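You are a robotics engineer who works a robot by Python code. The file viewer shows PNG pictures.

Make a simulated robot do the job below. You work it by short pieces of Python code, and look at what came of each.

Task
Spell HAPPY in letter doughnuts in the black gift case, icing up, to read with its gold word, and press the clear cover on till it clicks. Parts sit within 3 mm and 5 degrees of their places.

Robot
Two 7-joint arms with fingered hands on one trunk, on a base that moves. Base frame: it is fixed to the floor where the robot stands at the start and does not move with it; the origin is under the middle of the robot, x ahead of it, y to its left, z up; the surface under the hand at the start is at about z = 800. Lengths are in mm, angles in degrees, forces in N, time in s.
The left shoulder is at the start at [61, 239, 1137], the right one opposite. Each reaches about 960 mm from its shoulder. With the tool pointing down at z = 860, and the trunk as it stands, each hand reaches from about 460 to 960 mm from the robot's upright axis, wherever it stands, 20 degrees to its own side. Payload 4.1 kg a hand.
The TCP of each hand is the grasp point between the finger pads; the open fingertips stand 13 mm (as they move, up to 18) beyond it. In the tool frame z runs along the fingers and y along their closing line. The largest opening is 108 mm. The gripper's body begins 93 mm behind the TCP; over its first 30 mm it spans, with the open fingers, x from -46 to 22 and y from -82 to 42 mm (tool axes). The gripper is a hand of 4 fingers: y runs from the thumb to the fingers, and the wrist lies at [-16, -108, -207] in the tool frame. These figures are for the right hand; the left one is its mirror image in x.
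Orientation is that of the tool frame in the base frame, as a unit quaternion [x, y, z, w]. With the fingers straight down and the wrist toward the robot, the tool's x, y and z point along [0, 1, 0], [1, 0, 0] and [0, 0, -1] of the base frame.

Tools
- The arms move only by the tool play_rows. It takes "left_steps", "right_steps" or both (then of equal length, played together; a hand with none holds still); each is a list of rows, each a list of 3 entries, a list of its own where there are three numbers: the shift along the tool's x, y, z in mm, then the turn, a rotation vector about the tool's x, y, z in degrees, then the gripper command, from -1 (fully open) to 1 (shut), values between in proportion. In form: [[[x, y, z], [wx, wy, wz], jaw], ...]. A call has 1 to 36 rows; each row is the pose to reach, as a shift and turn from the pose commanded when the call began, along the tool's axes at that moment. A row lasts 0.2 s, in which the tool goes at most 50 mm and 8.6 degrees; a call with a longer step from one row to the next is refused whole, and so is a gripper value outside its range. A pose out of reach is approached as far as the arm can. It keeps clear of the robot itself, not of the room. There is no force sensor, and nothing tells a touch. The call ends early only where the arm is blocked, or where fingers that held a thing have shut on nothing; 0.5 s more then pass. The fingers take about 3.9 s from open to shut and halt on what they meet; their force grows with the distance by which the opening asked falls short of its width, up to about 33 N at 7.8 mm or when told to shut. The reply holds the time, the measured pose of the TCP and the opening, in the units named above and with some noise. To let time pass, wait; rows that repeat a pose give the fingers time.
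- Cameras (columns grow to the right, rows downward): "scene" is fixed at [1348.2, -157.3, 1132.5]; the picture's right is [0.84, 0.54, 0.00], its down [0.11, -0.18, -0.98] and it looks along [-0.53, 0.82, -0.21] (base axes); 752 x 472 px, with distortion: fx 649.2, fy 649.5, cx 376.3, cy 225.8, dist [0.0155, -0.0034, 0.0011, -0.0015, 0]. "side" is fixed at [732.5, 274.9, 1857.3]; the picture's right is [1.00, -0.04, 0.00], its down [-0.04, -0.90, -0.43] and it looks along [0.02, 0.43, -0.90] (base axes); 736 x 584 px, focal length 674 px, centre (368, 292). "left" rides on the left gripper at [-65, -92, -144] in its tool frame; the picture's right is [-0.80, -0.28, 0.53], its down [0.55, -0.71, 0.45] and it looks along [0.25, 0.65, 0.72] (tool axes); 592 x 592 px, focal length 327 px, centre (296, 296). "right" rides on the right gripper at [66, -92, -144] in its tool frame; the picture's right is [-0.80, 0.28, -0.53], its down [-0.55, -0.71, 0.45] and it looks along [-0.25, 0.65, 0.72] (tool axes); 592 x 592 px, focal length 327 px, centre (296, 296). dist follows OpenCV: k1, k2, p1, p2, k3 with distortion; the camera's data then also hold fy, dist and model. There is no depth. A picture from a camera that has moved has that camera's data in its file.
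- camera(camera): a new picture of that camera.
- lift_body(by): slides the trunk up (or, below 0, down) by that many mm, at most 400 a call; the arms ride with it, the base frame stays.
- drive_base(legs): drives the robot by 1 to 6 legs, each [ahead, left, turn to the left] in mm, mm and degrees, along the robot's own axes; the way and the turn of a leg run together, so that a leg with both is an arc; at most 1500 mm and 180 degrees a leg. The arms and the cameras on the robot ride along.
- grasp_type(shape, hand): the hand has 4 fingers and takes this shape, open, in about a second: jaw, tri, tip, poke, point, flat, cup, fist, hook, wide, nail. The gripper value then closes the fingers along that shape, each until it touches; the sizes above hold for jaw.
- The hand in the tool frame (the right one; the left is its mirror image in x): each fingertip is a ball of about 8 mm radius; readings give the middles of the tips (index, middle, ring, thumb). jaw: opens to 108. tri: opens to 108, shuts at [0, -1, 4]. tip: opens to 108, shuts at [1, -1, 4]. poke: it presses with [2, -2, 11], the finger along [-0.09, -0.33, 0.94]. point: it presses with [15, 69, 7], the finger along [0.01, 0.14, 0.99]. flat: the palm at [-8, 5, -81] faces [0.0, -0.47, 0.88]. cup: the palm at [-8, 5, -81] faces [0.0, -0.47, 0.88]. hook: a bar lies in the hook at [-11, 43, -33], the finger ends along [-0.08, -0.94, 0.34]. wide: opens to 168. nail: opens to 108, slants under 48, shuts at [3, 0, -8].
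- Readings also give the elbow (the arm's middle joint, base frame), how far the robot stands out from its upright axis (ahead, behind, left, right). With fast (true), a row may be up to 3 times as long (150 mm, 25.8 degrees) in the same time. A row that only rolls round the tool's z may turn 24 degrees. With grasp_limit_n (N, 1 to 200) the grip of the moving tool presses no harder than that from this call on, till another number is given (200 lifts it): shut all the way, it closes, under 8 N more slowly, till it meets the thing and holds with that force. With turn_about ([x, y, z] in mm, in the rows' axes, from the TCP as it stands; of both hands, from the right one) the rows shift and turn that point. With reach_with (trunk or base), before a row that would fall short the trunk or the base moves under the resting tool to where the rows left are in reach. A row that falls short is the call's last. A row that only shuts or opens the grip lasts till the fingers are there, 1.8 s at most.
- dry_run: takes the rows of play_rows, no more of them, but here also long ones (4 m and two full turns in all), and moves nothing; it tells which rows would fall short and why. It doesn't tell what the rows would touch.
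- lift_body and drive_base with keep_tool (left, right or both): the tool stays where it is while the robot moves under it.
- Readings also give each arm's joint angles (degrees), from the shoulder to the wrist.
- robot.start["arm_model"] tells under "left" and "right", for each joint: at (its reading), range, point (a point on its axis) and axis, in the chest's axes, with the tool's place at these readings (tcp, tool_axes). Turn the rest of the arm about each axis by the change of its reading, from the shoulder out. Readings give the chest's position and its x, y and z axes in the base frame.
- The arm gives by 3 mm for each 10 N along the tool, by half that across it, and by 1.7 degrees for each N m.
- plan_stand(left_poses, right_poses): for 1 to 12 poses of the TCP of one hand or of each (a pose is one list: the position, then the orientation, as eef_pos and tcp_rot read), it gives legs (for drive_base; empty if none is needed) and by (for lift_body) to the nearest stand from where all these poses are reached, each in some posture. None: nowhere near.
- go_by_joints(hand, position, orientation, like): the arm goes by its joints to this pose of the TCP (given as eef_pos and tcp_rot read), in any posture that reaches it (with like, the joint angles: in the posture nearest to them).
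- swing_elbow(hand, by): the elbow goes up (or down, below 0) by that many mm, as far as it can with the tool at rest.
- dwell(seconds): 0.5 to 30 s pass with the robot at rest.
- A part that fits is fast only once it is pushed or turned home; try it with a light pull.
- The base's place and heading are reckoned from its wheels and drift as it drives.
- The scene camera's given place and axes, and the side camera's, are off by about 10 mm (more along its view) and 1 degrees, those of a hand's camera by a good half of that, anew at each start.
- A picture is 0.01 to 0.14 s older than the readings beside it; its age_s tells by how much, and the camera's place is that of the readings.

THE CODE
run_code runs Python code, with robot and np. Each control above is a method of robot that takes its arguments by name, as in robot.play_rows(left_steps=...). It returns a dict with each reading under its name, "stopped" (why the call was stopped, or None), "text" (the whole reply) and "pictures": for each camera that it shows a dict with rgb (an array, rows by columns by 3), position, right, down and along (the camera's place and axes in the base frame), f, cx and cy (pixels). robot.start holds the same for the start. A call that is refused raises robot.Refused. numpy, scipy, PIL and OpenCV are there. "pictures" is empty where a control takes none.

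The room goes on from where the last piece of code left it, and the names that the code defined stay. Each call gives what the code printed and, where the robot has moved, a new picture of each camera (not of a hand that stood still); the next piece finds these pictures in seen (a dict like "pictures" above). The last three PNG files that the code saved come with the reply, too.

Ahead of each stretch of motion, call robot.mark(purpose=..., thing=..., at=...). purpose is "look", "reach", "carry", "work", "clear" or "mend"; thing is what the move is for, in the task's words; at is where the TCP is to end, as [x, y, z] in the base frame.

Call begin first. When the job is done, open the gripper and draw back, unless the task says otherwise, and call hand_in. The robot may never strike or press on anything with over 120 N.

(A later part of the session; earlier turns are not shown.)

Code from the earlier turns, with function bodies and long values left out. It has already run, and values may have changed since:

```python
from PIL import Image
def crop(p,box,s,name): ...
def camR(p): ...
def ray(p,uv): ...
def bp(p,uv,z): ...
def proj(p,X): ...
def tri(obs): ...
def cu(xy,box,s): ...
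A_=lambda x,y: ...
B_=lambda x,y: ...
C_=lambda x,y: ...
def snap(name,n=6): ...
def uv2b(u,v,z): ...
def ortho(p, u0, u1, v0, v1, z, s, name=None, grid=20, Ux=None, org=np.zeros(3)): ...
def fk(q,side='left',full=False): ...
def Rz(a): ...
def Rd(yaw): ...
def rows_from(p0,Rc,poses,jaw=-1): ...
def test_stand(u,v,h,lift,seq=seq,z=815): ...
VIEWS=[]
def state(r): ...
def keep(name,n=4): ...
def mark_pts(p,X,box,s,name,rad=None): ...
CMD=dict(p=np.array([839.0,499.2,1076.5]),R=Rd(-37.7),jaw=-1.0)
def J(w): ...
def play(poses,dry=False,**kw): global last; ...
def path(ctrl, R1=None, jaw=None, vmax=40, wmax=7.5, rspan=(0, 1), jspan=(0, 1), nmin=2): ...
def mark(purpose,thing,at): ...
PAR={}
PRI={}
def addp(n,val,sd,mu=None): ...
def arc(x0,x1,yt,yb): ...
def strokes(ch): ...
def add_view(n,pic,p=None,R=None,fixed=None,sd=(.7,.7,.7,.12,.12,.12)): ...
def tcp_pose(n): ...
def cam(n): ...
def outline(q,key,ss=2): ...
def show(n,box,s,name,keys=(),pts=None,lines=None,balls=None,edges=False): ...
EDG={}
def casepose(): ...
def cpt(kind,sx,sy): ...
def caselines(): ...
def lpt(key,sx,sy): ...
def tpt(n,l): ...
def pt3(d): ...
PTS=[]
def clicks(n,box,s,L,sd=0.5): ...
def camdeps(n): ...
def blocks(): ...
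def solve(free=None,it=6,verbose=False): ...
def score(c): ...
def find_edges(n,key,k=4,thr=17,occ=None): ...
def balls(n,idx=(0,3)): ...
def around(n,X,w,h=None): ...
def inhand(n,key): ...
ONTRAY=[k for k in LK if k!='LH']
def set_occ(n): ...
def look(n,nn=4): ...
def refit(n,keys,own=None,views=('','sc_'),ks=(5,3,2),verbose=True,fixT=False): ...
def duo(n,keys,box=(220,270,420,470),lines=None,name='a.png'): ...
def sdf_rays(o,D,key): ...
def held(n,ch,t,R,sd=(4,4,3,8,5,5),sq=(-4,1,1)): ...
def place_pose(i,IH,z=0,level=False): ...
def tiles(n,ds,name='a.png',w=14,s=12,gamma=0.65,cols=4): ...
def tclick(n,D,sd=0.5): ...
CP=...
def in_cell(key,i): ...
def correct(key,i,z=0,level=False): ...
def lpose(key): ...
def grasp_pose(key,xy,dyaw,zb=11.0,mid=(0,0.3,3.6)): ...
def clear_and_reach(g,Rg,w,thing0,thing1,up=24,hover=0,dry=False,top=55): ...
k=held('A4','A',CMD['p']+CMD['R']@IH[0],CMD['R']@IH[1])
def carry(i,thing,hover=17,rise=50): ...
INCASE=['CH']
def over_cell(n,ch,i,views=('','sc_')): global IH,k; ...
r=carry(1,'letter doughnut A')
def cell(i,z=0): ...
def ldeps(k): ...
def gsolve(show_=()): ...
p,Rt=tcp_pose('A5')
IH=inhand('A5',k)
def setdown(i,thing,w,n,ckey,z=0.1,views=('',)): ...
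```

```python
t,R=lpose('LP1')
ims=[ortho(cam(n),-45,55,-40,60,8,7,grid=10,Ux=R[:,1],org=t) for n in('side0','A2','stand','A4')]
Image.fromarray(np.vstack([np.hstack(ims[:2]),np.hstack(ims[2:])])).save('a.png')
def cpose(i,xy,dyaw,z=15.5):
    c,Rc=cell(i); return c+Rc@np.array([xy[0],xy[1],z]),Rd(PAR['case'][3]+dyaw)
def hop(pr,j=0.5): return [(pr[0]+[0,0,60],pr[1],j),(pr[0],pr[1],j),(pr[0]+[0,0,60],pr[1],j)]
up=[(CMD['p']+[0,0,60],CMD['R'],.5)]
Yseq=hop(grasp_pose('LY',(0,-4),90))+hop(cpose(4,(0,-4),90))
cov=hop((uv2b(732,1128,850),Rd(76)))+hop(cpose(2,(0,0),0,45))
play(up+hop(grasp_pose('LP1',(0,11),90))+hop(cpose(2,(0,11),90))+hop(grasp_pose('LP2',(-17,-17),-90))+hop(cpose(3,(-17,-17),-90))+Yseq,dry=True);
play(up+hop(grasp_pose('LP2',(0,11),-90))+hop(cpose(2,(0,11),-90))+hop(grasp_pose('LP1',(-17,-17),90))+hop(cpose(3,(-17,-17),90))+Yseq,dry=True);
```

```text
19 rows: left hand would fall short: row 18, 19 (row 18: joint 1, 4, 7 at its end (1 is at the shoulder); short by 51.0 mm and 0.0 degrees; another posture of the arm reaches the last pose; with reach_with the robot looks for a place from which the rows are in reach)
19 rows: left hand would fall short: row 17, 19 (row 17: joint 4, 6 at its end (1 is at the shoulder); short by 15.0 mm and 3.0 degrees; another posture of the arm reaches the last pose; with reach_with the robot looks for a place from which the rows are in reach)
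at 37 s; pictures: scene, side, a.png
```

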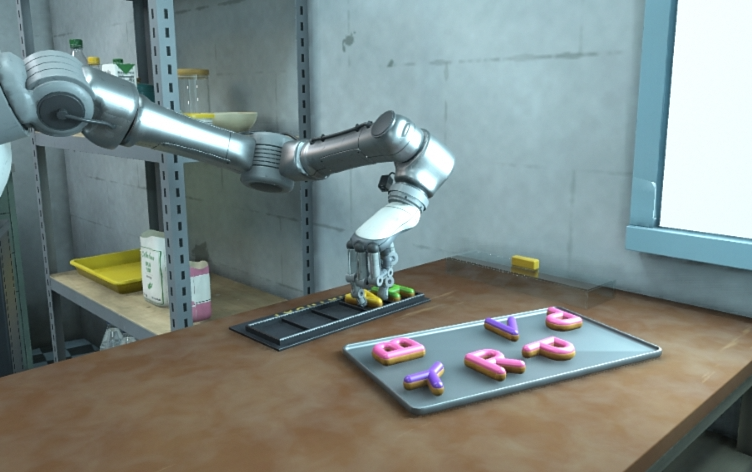

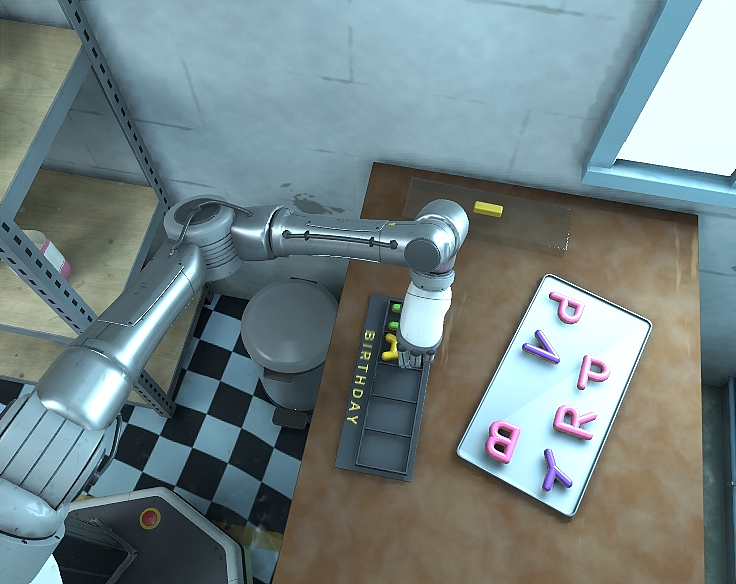

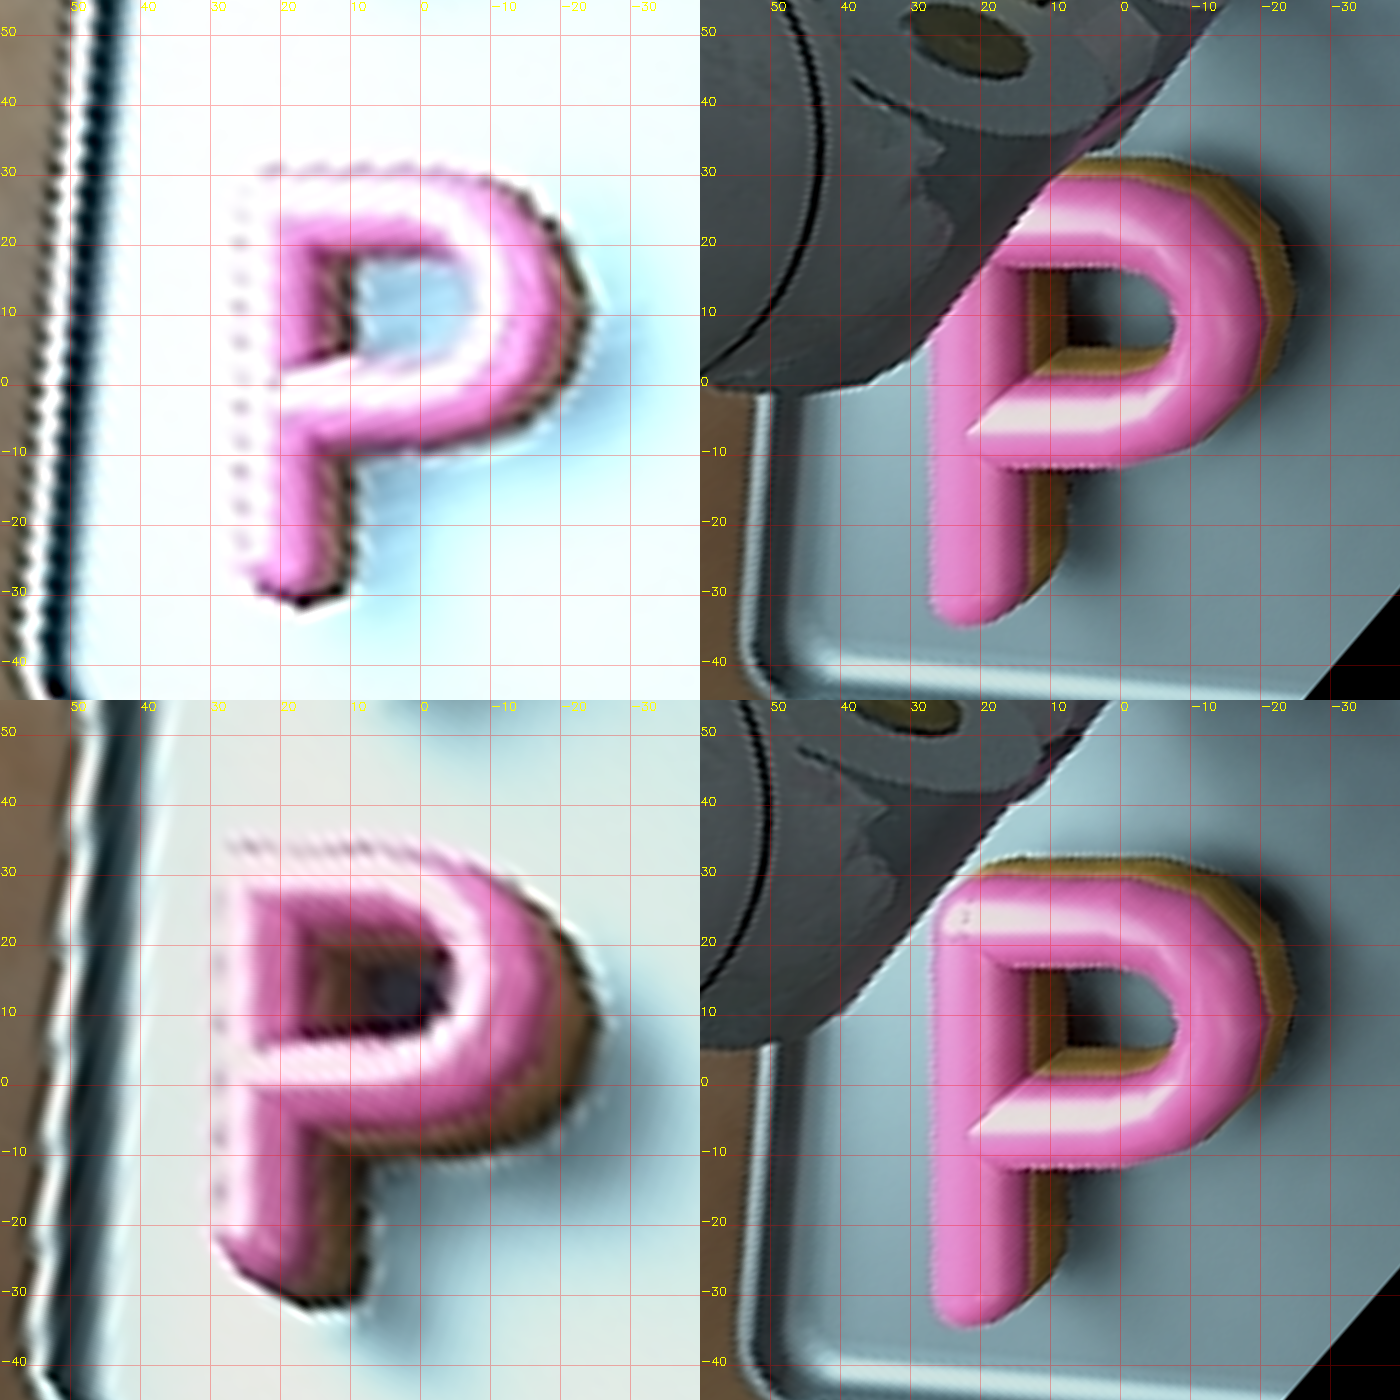

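```python
gP,Rg=grasp_pose('LP2',(0,11),-92,zb=12.8,mid=(1.5,0,3.5))
r=clear_and_reach(gP,Rg,58,'letter doughnut A','letter doughnut P',hover=21)
def at_pick(n,key):
    look(n); PRI['T'+n][1][:]=[1,1,1,.25,.25,.25]; refit(n,ONTRAY); inhand(n,key); duo(n,[key])
at_pick('P2a','LP2')
for n in('sc_P2a','sd_P2a'): pass
crop(VIEWS[-1]['scene'],(300,270,440,340),8,'b.png')
```

```text
18 rows: every row is in reach
rows 3 stopped None t 38.3 pos [821.7 673.6 846.4] err [ 0.05 -0.5   1.46] roterr [ 0.    0.   -0.17] w 25.3 
 tips [[0.1, 22.5, 5.3], [9.7, -3.6, -51.9], [26.8, -8.1, -59.4], [1.4, -21.5, 1.8]] 
 q [-31.9  65.3  45.4  95.8 109.4 -98.4 -77.7] elbow [515.8, 793.2, 1019.5] chest [198.3, 299.7, 1134.8]
rows 15 stopped None t 41.8 pos [1126.4  629.   842.8] err [-1.32  2.61  2.46] roterr [-0.12  0.19 -0.27] w 56.7 
 tips [[0.3, 36.3, 4.1], [9.7, -3.6, -51.9], [26.8, -8.1, -59.4], [4.3, -37.0, 3.3]] 
 q [ 14.3  72.4   3.2  61.7  74.2 -60.2 -11.8] elbow [687.6, 676.5, 1034.0] chest [198.5, 299.9, 1135.7]
12 P2a cam in tool [ -68.08  -90.8  -143.88] [ -34.39  -48.16 -141.3 ]
  cam-derived tcp - cmd [-1.49  0.46  2.17] [-0.05  0.14 -0.25]
TP2a [-0.92  1.13  1.71 -0.14 -0.07 -0.04] +- [0.11 0.1  0.16 0.09 0.15 0.05]
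in hand [-10.08   1.61  39.03] rot [-0.02  0.17 92.04] tips in letter [[35.0, 9.2, 35.0], [-38.2, 15.8, 35.6]]
at 42 s; pictures: scene, left, side, a.png, b.png
```

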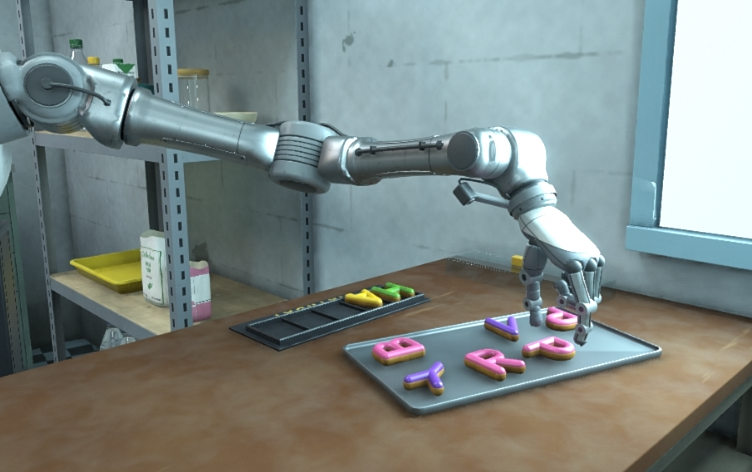

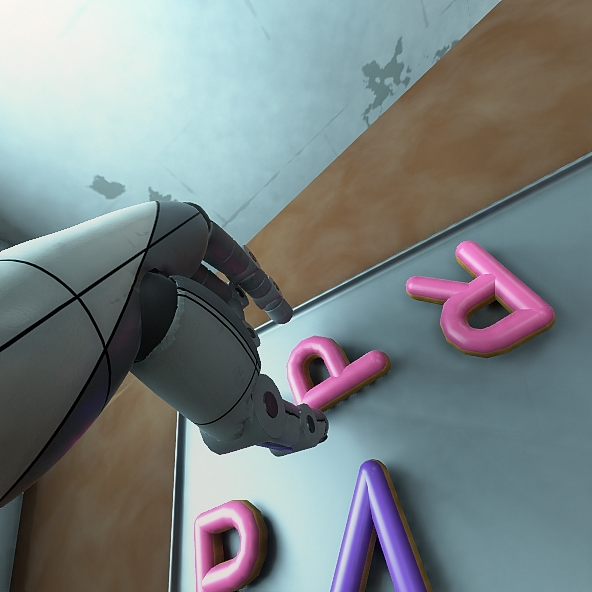

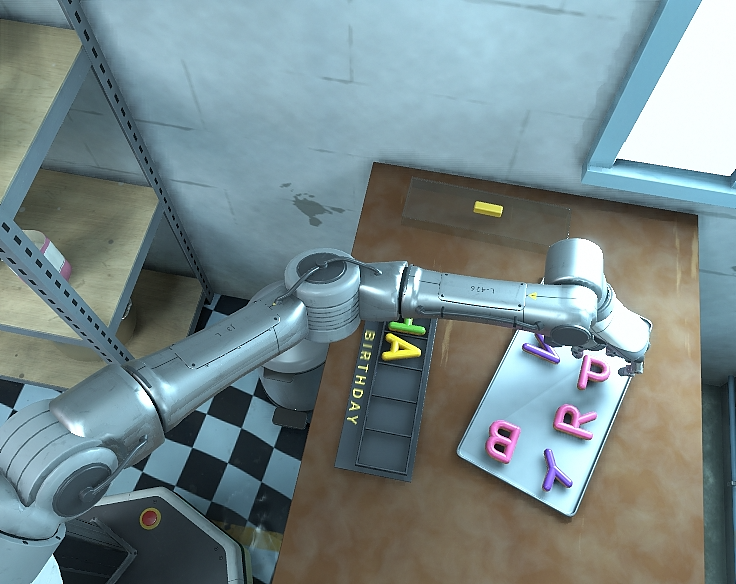

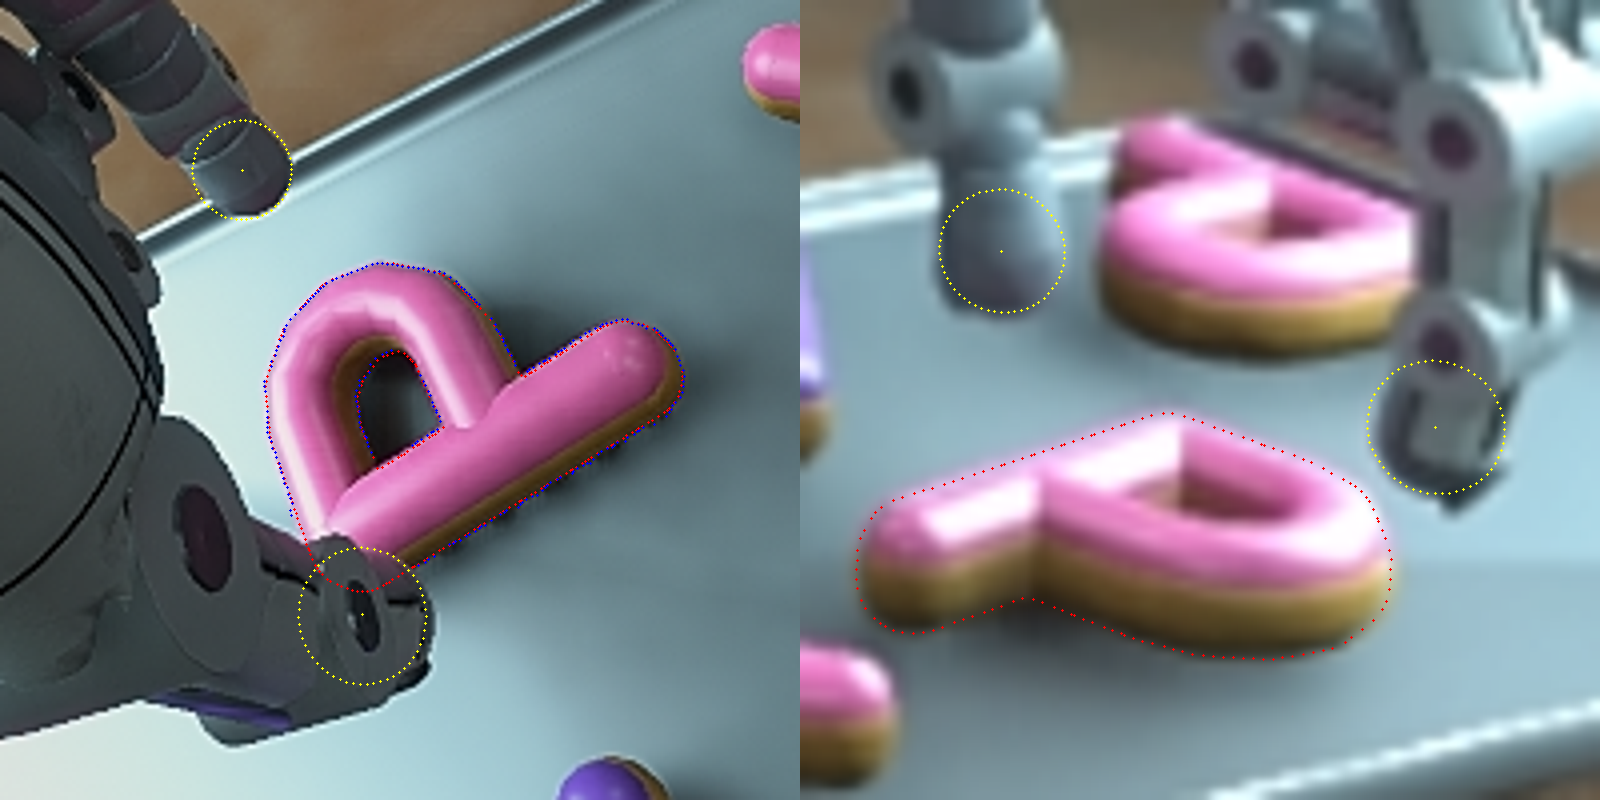

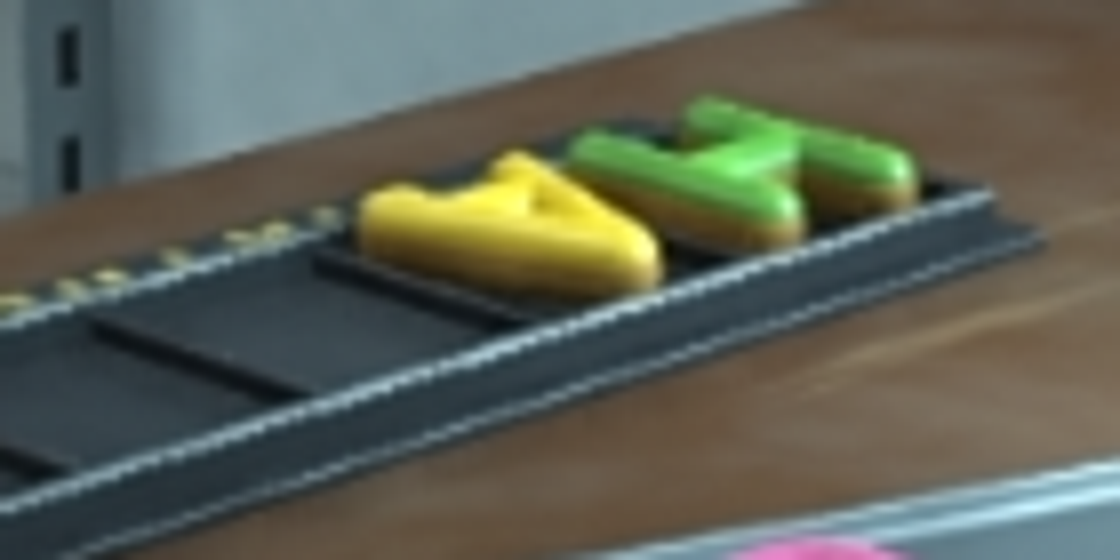

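```python
def pick(key,xy,dyaw,zb,mid,prev,n,thing,F=3):
    global k,IH
    g,Rg=grasp_pose(key,xy,dyaw,zb,mid); g=g-PAR['T'+prev][:3]
    mark('reach',thing,g); play(path([g+[0,0,13],g],Rg,vmax=10,rspan=(0,.5))+[(g,Rg,1.0)],grasp_limit_n=F); look(n)
    ONTRAY.remove(key); PRI['T'+n][1][:]=[1,1,1,.25,.25,.25]; PAR['T'+n][:]=PAR['T'+prev]
    k=held(n,key[1],*lpose(key),sd=(3,3,1,8,3,3)); refit(n,ONTRAY,k); IH=inhand(n,k); duo(n,[k])
pick('LP2',(0,11),-87.5,12.8,(1.6,0,3.6),'P2a','P2b','letter doughnut P')
```

```text
rows 6 stopped None t 44.6 pos [1127.5  625.8  817.3] err [-1.22  0.68 -0.43] roterr [-0.04  0.25 -0.22] w 41.1 
 tips [[0.2, 27.4, 3.8], [9.6, -3.7, -56.1], [27.2, -7.4, -65.2], [2.0, -29.3, 3.5]] 
 q [ 13.3  70.3   1.9  62.7  69.5 -57.3  -5.2] elbow [686.2, 676.6, 1022.3] chest [198.6, 299.8, 1135.6]
13 P2b cam in tool [ -68.24  -91.01 -144.5 ] [ -34.29  -48.11 -141.51]
  cam-derived tcp - cmd [-1.82 -1.55 -0.36] [-0.07  0.31 -0.06]
TP2b [-1.2  -0.31 -0.56 -0.11 -0.06 -0.02] +- [0.08 0.08 0.18 0.09 0.17 0.05]
FPP2b [1125.16  617.15  803.36   68.5     1.12    1.53   -4.6     0.42    0.46] +- [0.19 0.17 0.18 0.48 0.62 0.73 1.05 0.87 1.85]
in hand [-8.    0.33 13.83] rot [-0.3   2.22 88.08] tips in letter [[26.5, 9.3, 10.6], [-30.2, 9.2, 9.3]]
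at 45 s; pictures: scene, left, side, a.png
```

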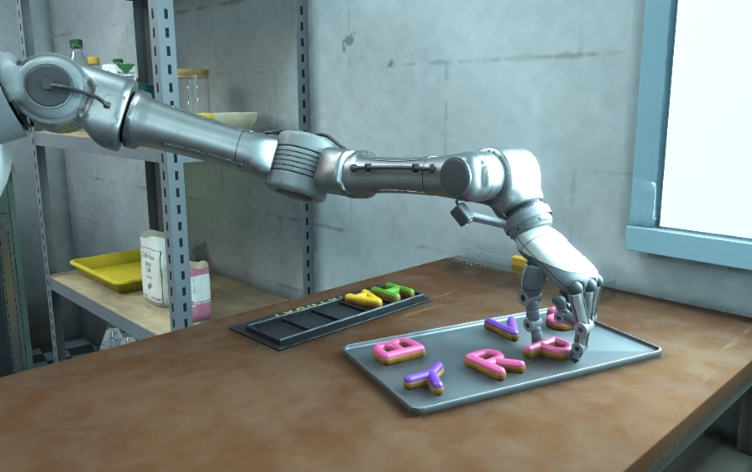

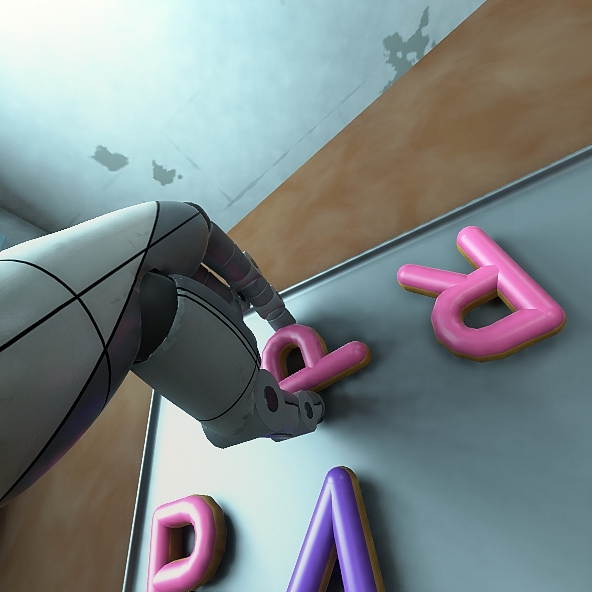

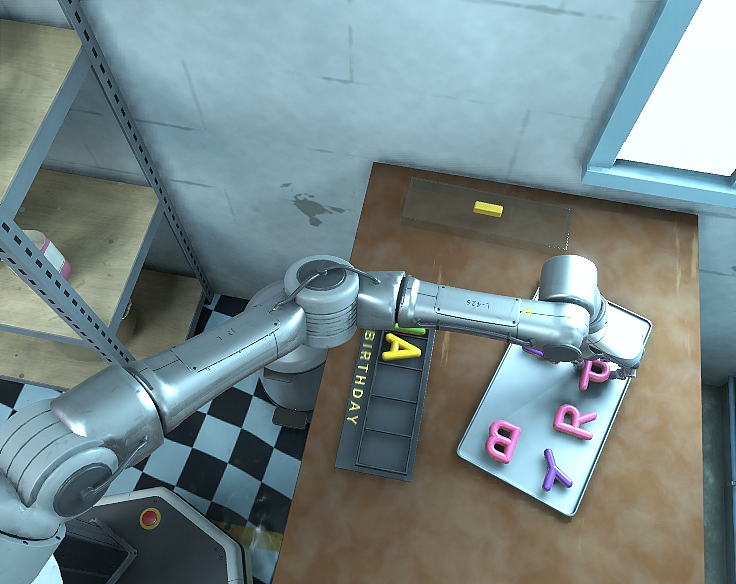

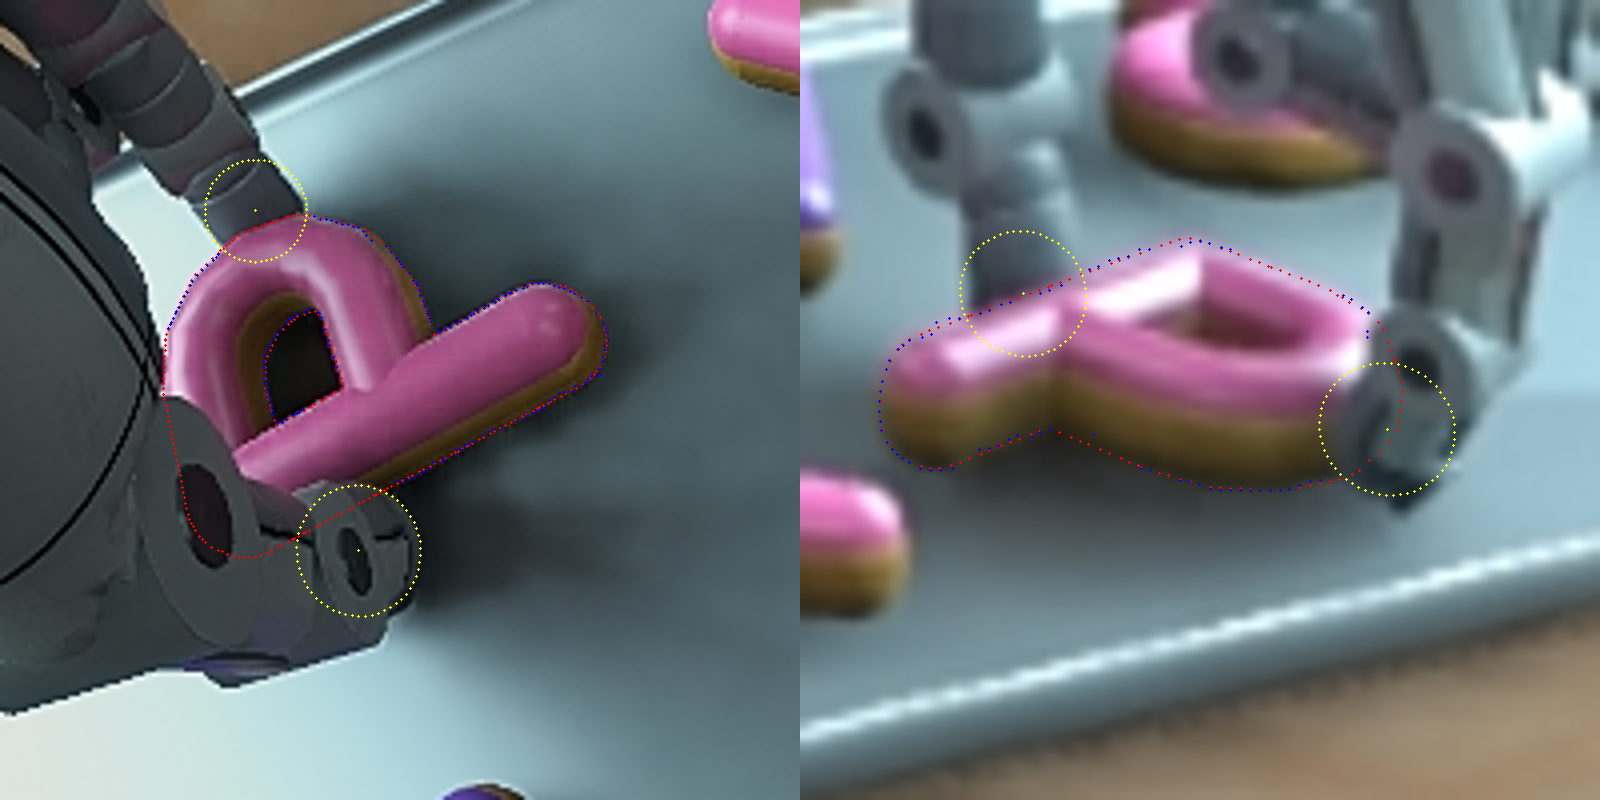

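```python
r=carry(2,'letter doughnut P',hover=18)
if r: over_cell('P2c','P',2)
```

```text
17 rows: every row is in reach
rows 16 stopped None t 48.3 pos [808.7 621.1 835. ] err [ 1.9   0.21 -0.65] roterr [ 0.13  0.1  -0.02] w 39.4 
 tips [[0.0, 24.9, 4.3], [9.7, -4.0, -57.2], [27.2, -6.7, -66.6], [1.9, -28.3, 2.6]] 
 q [-32.7  64.   42.3 105.3 108.5 -92.3 -70.4] elbow [507.1, 793.6, 1014.8] chest [197.6, 300.8, 1134.6]
14 P2c cam in tool [ -66.93  -89.1  -145.69] [ -34.18  -48.15 -141.51]
  cam-derived tcp - cmd [ 0.24 -1.64  0.53] [0.19 0.21 0.1 ]
TP2c [-0.12  1.58 -1.57 -0.29  0.06  0.12] +- [0.11 0.08 0.27 0.13 0.09 0.03]
FPP2c [798.34 624.95 821.44 -14.64   1.     0.31 -10.97   0.29  -0.41] +- [0.17 0.22 0.19 0.43 0.56 0.89 1.03 0.75 2.25]
in hand [-8.67 -0.81 12.64] rot [ 0.32  1.24 87.03] tips in letter [[25.1, 10.1, 8.4], [-28.1, 9.3, 9.6]]
FPP2c vs cell [-2.53 -1.2  17.62] [ 1.    0.3  -0.93]
at 48 s; pictures: scene, left, side, a.png, b.png
```

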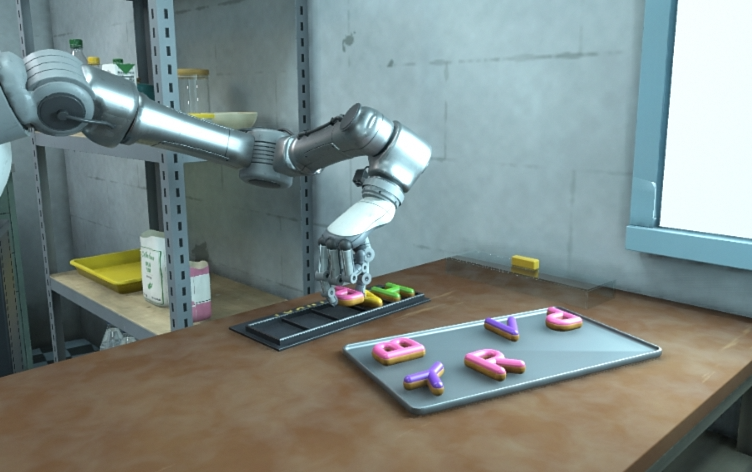

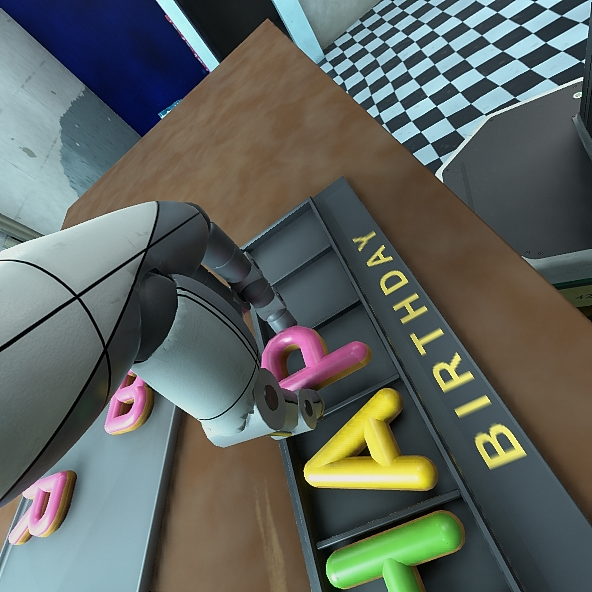

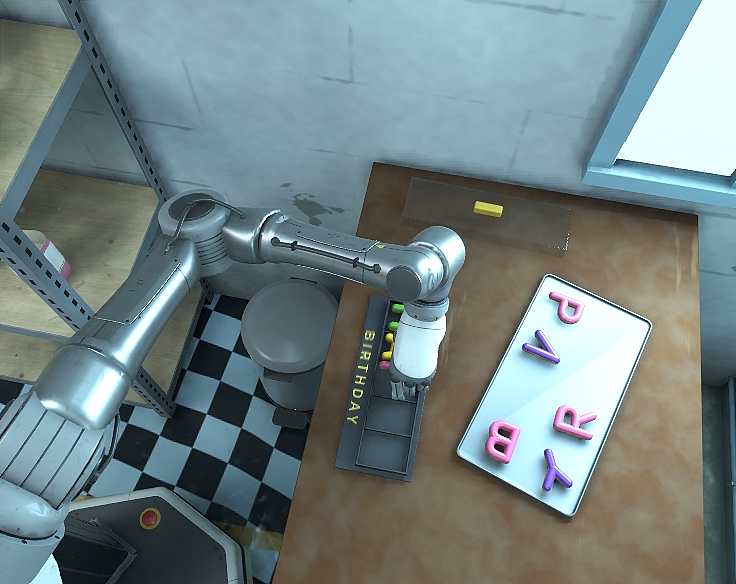

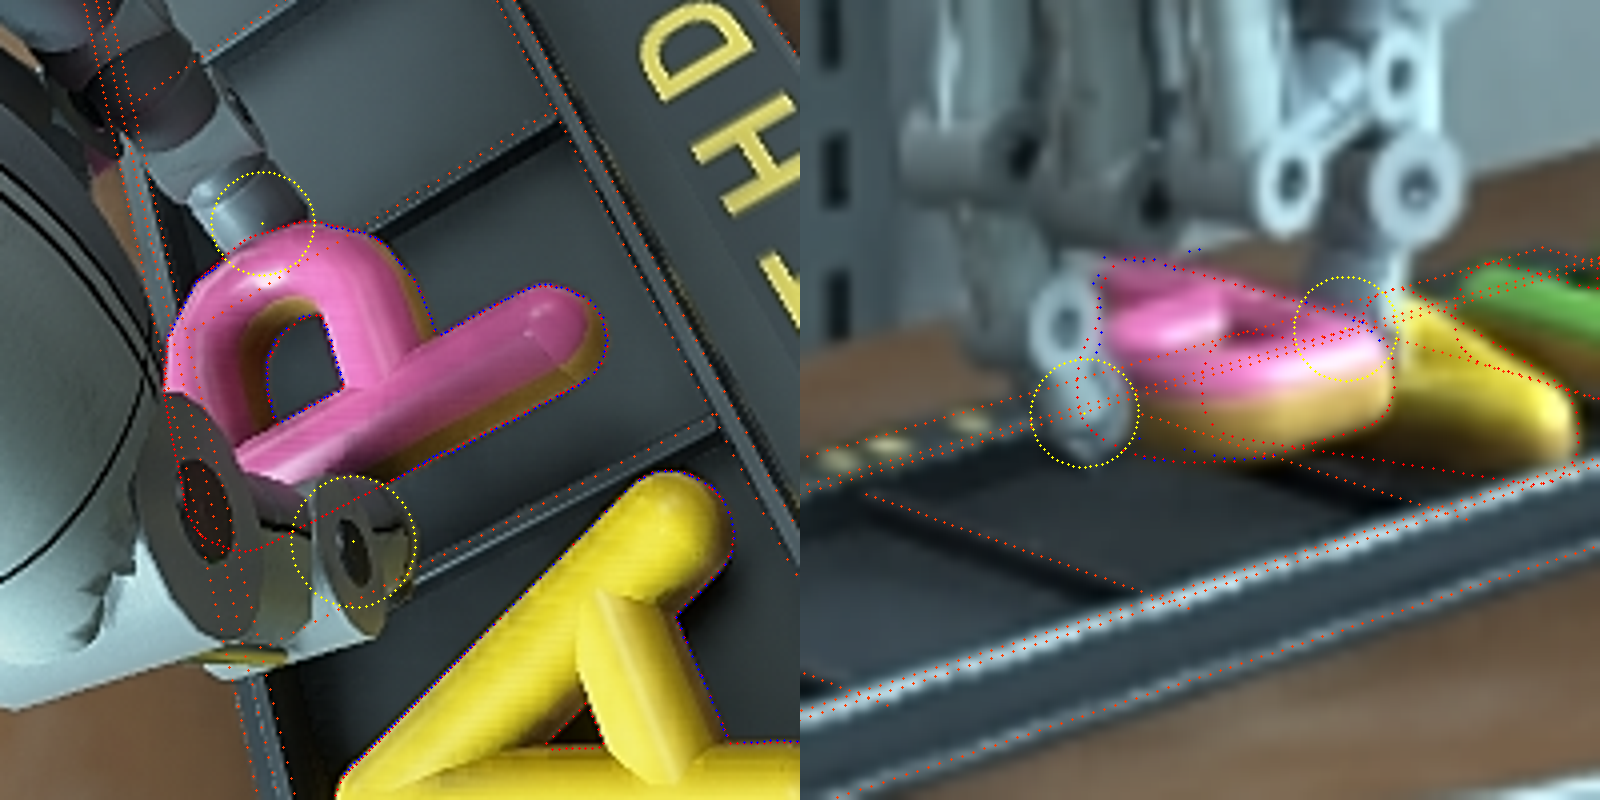

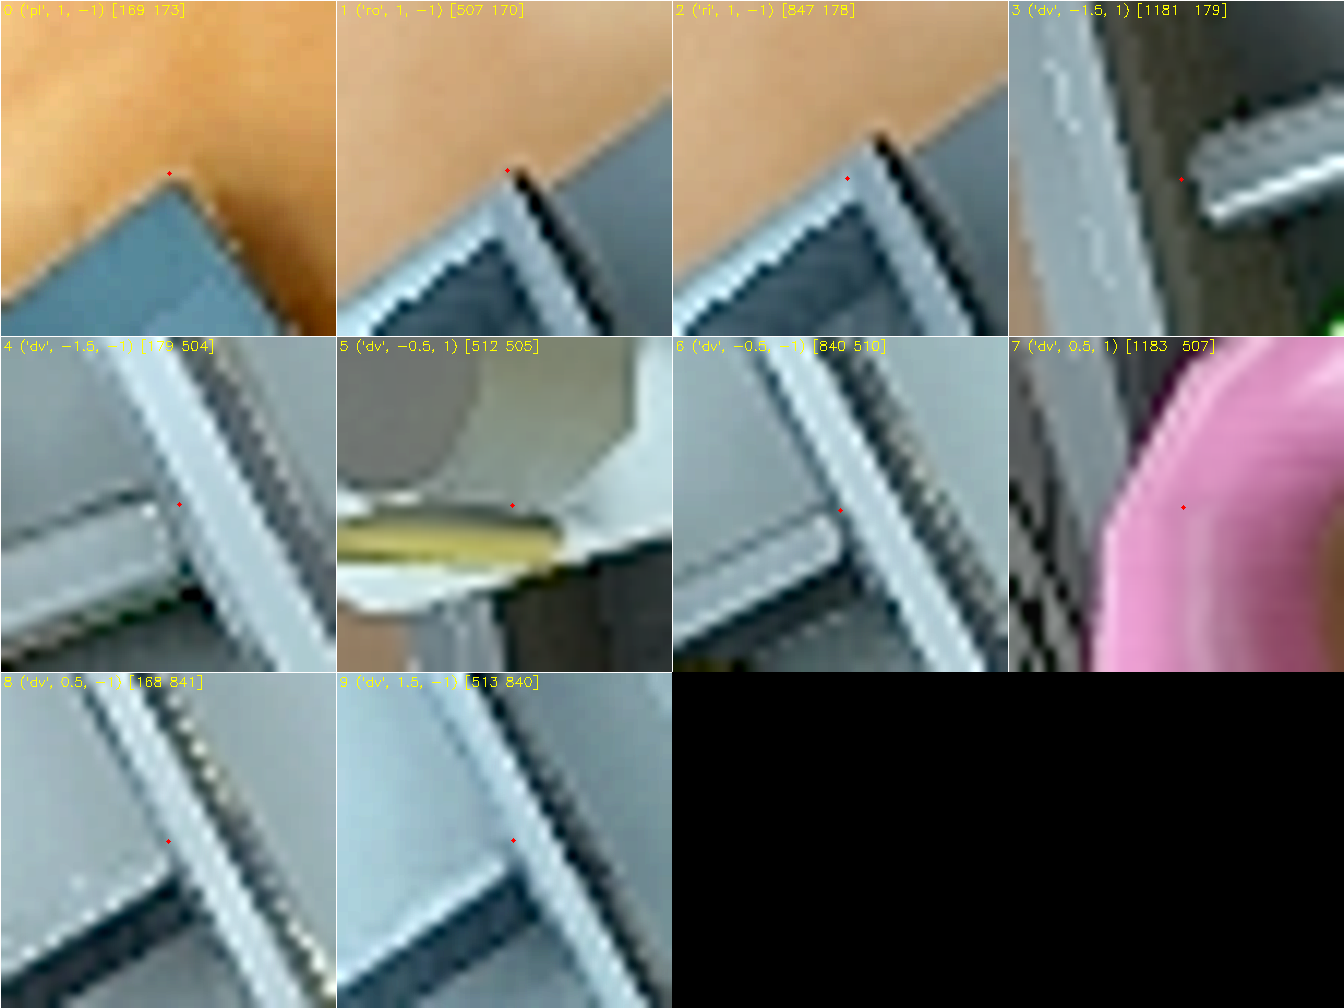

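```python
def cpt(kind,sx,sy):
    p,Lx,Ly,t,h,hd,Px,Py,Pn,ins,tx=PAR['cd']
    l={'pl':(sx*Px,Py if sy>0 else -Pn,0),'ro':(sx*Lx,sy*Ly,h),'rb':(sx*Lx,sy*Ly,0),'ri':(sx*(Lx-tx),sy*(Ly-t),h),'fi':(sx*(Lx-tx),sy*(Ly-t),0),'dv':(sx*p,sy*(Ly-t-ins),hd)}[kind]
    c,R=casepose(); return c+R@np.array(l)
mu,s_=PRI['cd']; addp('cd',np.r_[PAR['cd'],0.5,2.8],np.r_[s_,0.7,1],np.r_[mu,0.4,2.8])
tclick('P2c',{0:(176,177),1:(514,174),2:(861,203),3:(1200,186),4:(167,528),6:(836,531),8:(169,865),9:(514,861)},0.4)
def prune():
    for kk in [e for e in EDG if e[1][0]=='F' and e[1]!=k]: EDG.pop(kk)
prune()
for c in INCASE: find_edges('sc_P2a',c,2)
find_edges('sd_P2a','CA',2)
gsolve(['TA5','TP2c','TH5','TH4'])
refit('P2c',ONTRAY+INCASE,k,ks=(2.5,2)); IH=inhand('P2c',k); in_cell(k,2)
for n,d,uv,s in PTS:
    e=proj(cam(n),pt3(d))[0]-uv
    if np.abs(e).max()>0.9: print(n,d,e)
duo('P2c',[k]+INCASE,lines=caselines())
```

```text
he [-0.31 -5.   -3.7   0.14 -0.01  0.19] +- [0.4  0.38 0.47 0.06 0.06 0.1 ]
ztray [802.96] +- [0.42]
zc [1.66] +- [0.25]
case [798.95 622.06 802.25 -13.74] +- [0.36 0.38 0.46 0.09]
cd [ 56.49 144.77  40.34   2.51   8.7    5.66 153.15  48.66  72.71   1.02   2.38] +- [0.11 0.24 0.12 0.14 0.23 0.24 0.25 0.21 0.16 0.13 0.14]
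ab [16.89 24.89] +- [0.03 0.05]
lay [ 6.81  8.2   6.18 10.91] +- [0.03 0.25 0.06 0.1 ]
CH [ 0.45 -0.66  0.47] +- [0.12 0.11 0.11]
CA [-0.08 -1.53 -0.6 ] +- [0.11 0.13 0.18]
TA5 [ 0.41  0.17 -1.3  -0.18  0.04  0.38] +- [0.38 0.42 0.3  0.09 0.08 0.06]
TP2c [-0.04  0.95 -0.99 -0.06  0.16  0.23] +- [0.39 0.43 0.31 0.12 0.08 0.06]
TH5 [-0.1   0.04  0.9  -0.03  0.04  0.15] +- [0.37 0.38 0.37 0.08 0.08 0.06]
TH4 [ 0.27  0.43 -0.17  0.27 -0.1   0.19] +- [0.36 0.38 0.32 0.08 0.07 0.06]
TP2c [-0.04  0.95 -0.96 -0.06  0.17  0.23] +- [0.07 0.06 0.18 0.09 0.04 0.03]
FPP2c [798.27 624.07 821.75 -14.51   0.96  -0.15 -10.86   0.21  -0.07] +- [0.16 0.2  0.2  0.44 0.56 0.88 1.01 0.74 2.26]
in hand [-8.73 -0.51 12.96] rot [ 0.92  0.79 87.05] tips in letter [[24.9, 10.2, 8.4], [-28.3, 9.4, 10.2]]
FPP2c vs cell [-1.79 -1.14 17.84] [ 0.96 -0.16 -0.78]
stand ('c', 'ro', 1, 1) [-1.03  0.3 ]
Hh ('c', 'ro', -1, 1) [-0.31  0.99]
Hh ('c', 'ri', -1, 1) [-0.27 -1.82]
A5 ('c', 'ro', 1, 1) [0.06 1.04]
A5 ('c', 'ri', 1, -1) [ 0.07 -1.94]
P2c ('c', 'ri', 1, -1) [-0.23 -1.87]
at 48 s; pictures: a.png
```

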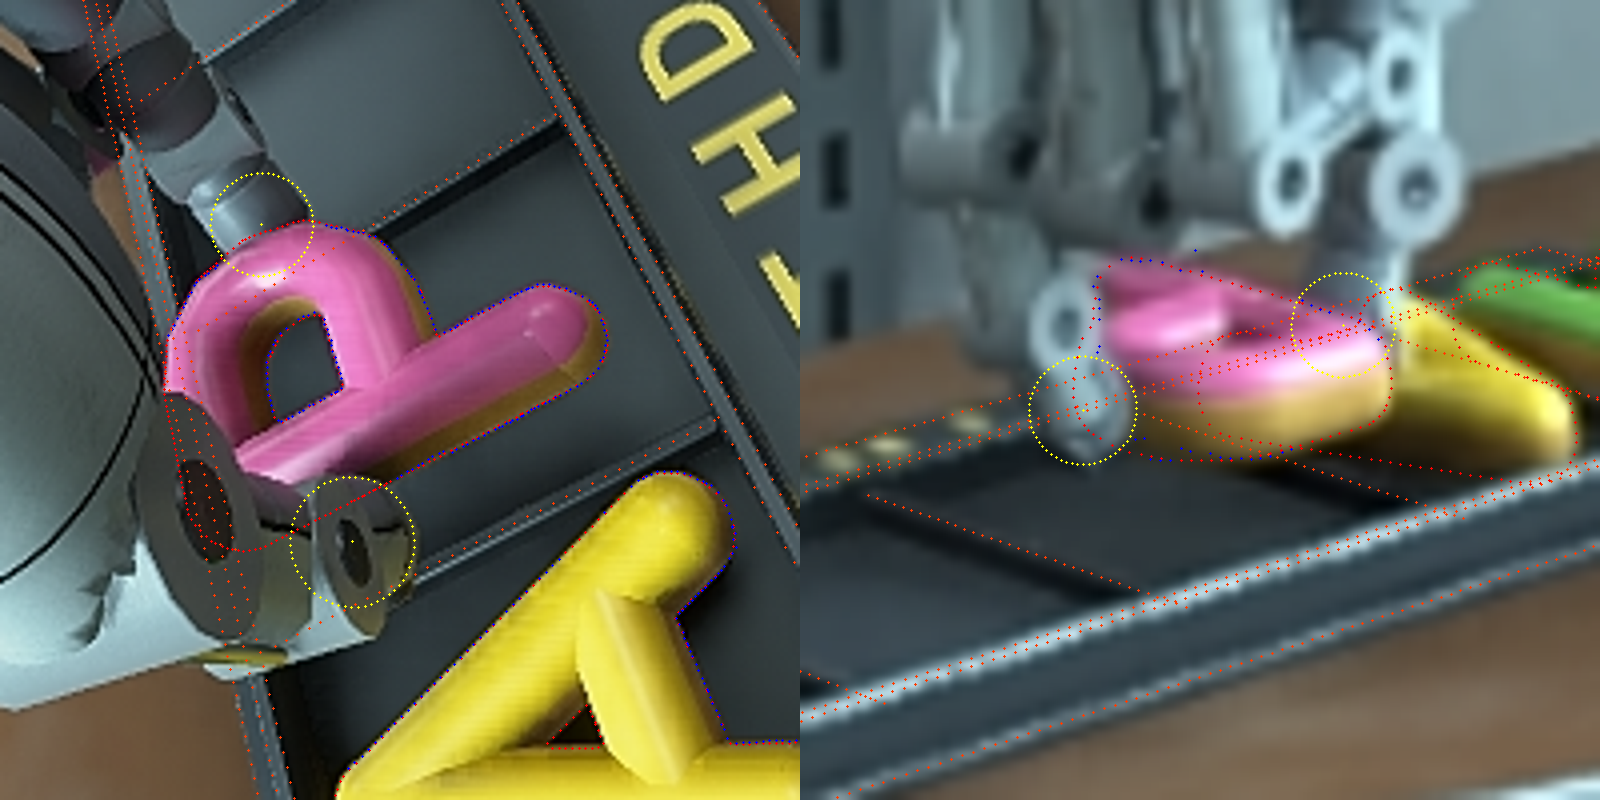

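```python
setdown(2,'letter doughnut P',51,'P2d','CP1',z=3.2)
```

```text
rows 4 stopped None t 49.6 pos [806.6 618.1 822. ] err [-0.92 -0.9   0.99] roterr [ 0.03  0.34 -0.23] w 38.8 
 tips [[0.1, 24.5, 4.4], [9.7, -4.0, -57.2], [27.2, -6.7, -66.6], [1.9, -28.3, 2.6]] 
 q [-32.2  63.1  40.7 105.2 107.3 -91.2 -70.6] elbow [506.9, 795.7, 1008.0] chest [197.3, 300.5, 1134.6]
rows 1 stopped None t 51.1 pos [806.8 618.9 821.9] err [-0.72 -0.1   0.89] roterr [ 0.15  0.33 -0.11] w 52.2 
 tips [[0.1, 32.8, 3.9], [8.7, -4.1, -52.2], [26.7, -7.8, -60.1], [2.7, -34.7, 3.2]] 
 q [-32.2  63.1  40.7 105.3 107.2 -91.2 -70.6] elbow [503.7, 790.5, 1005.6] chest [197.5, 300.7, 1134.6]
15 P2d cam in tool [ -66.9   -90.66 -144.26] [ -34.26  -48.09 -141.29]
  cam-derived tcp - cmd [-1.95 -0.63  0.8 ] [ 0.2   0.29 -0.16]
TP2d [-1.4   0.37  0.19 -0.09  0.17 -0.02] +- [0.09 0.06 0.22 0.1  0.06 0.03]
CP1 [-0.23 -0.49 -0.62] +- [0.15 0.14 0.3 ]
in hand [-7.99 -1.56 17.31] rot [ 0.02  0.21 86.69] tips in letter [[33.8, 10.1, 13.5], [-33.7, 8.8, 14.0]]
at 51 s; pictures: scene, left, side, a.png
```

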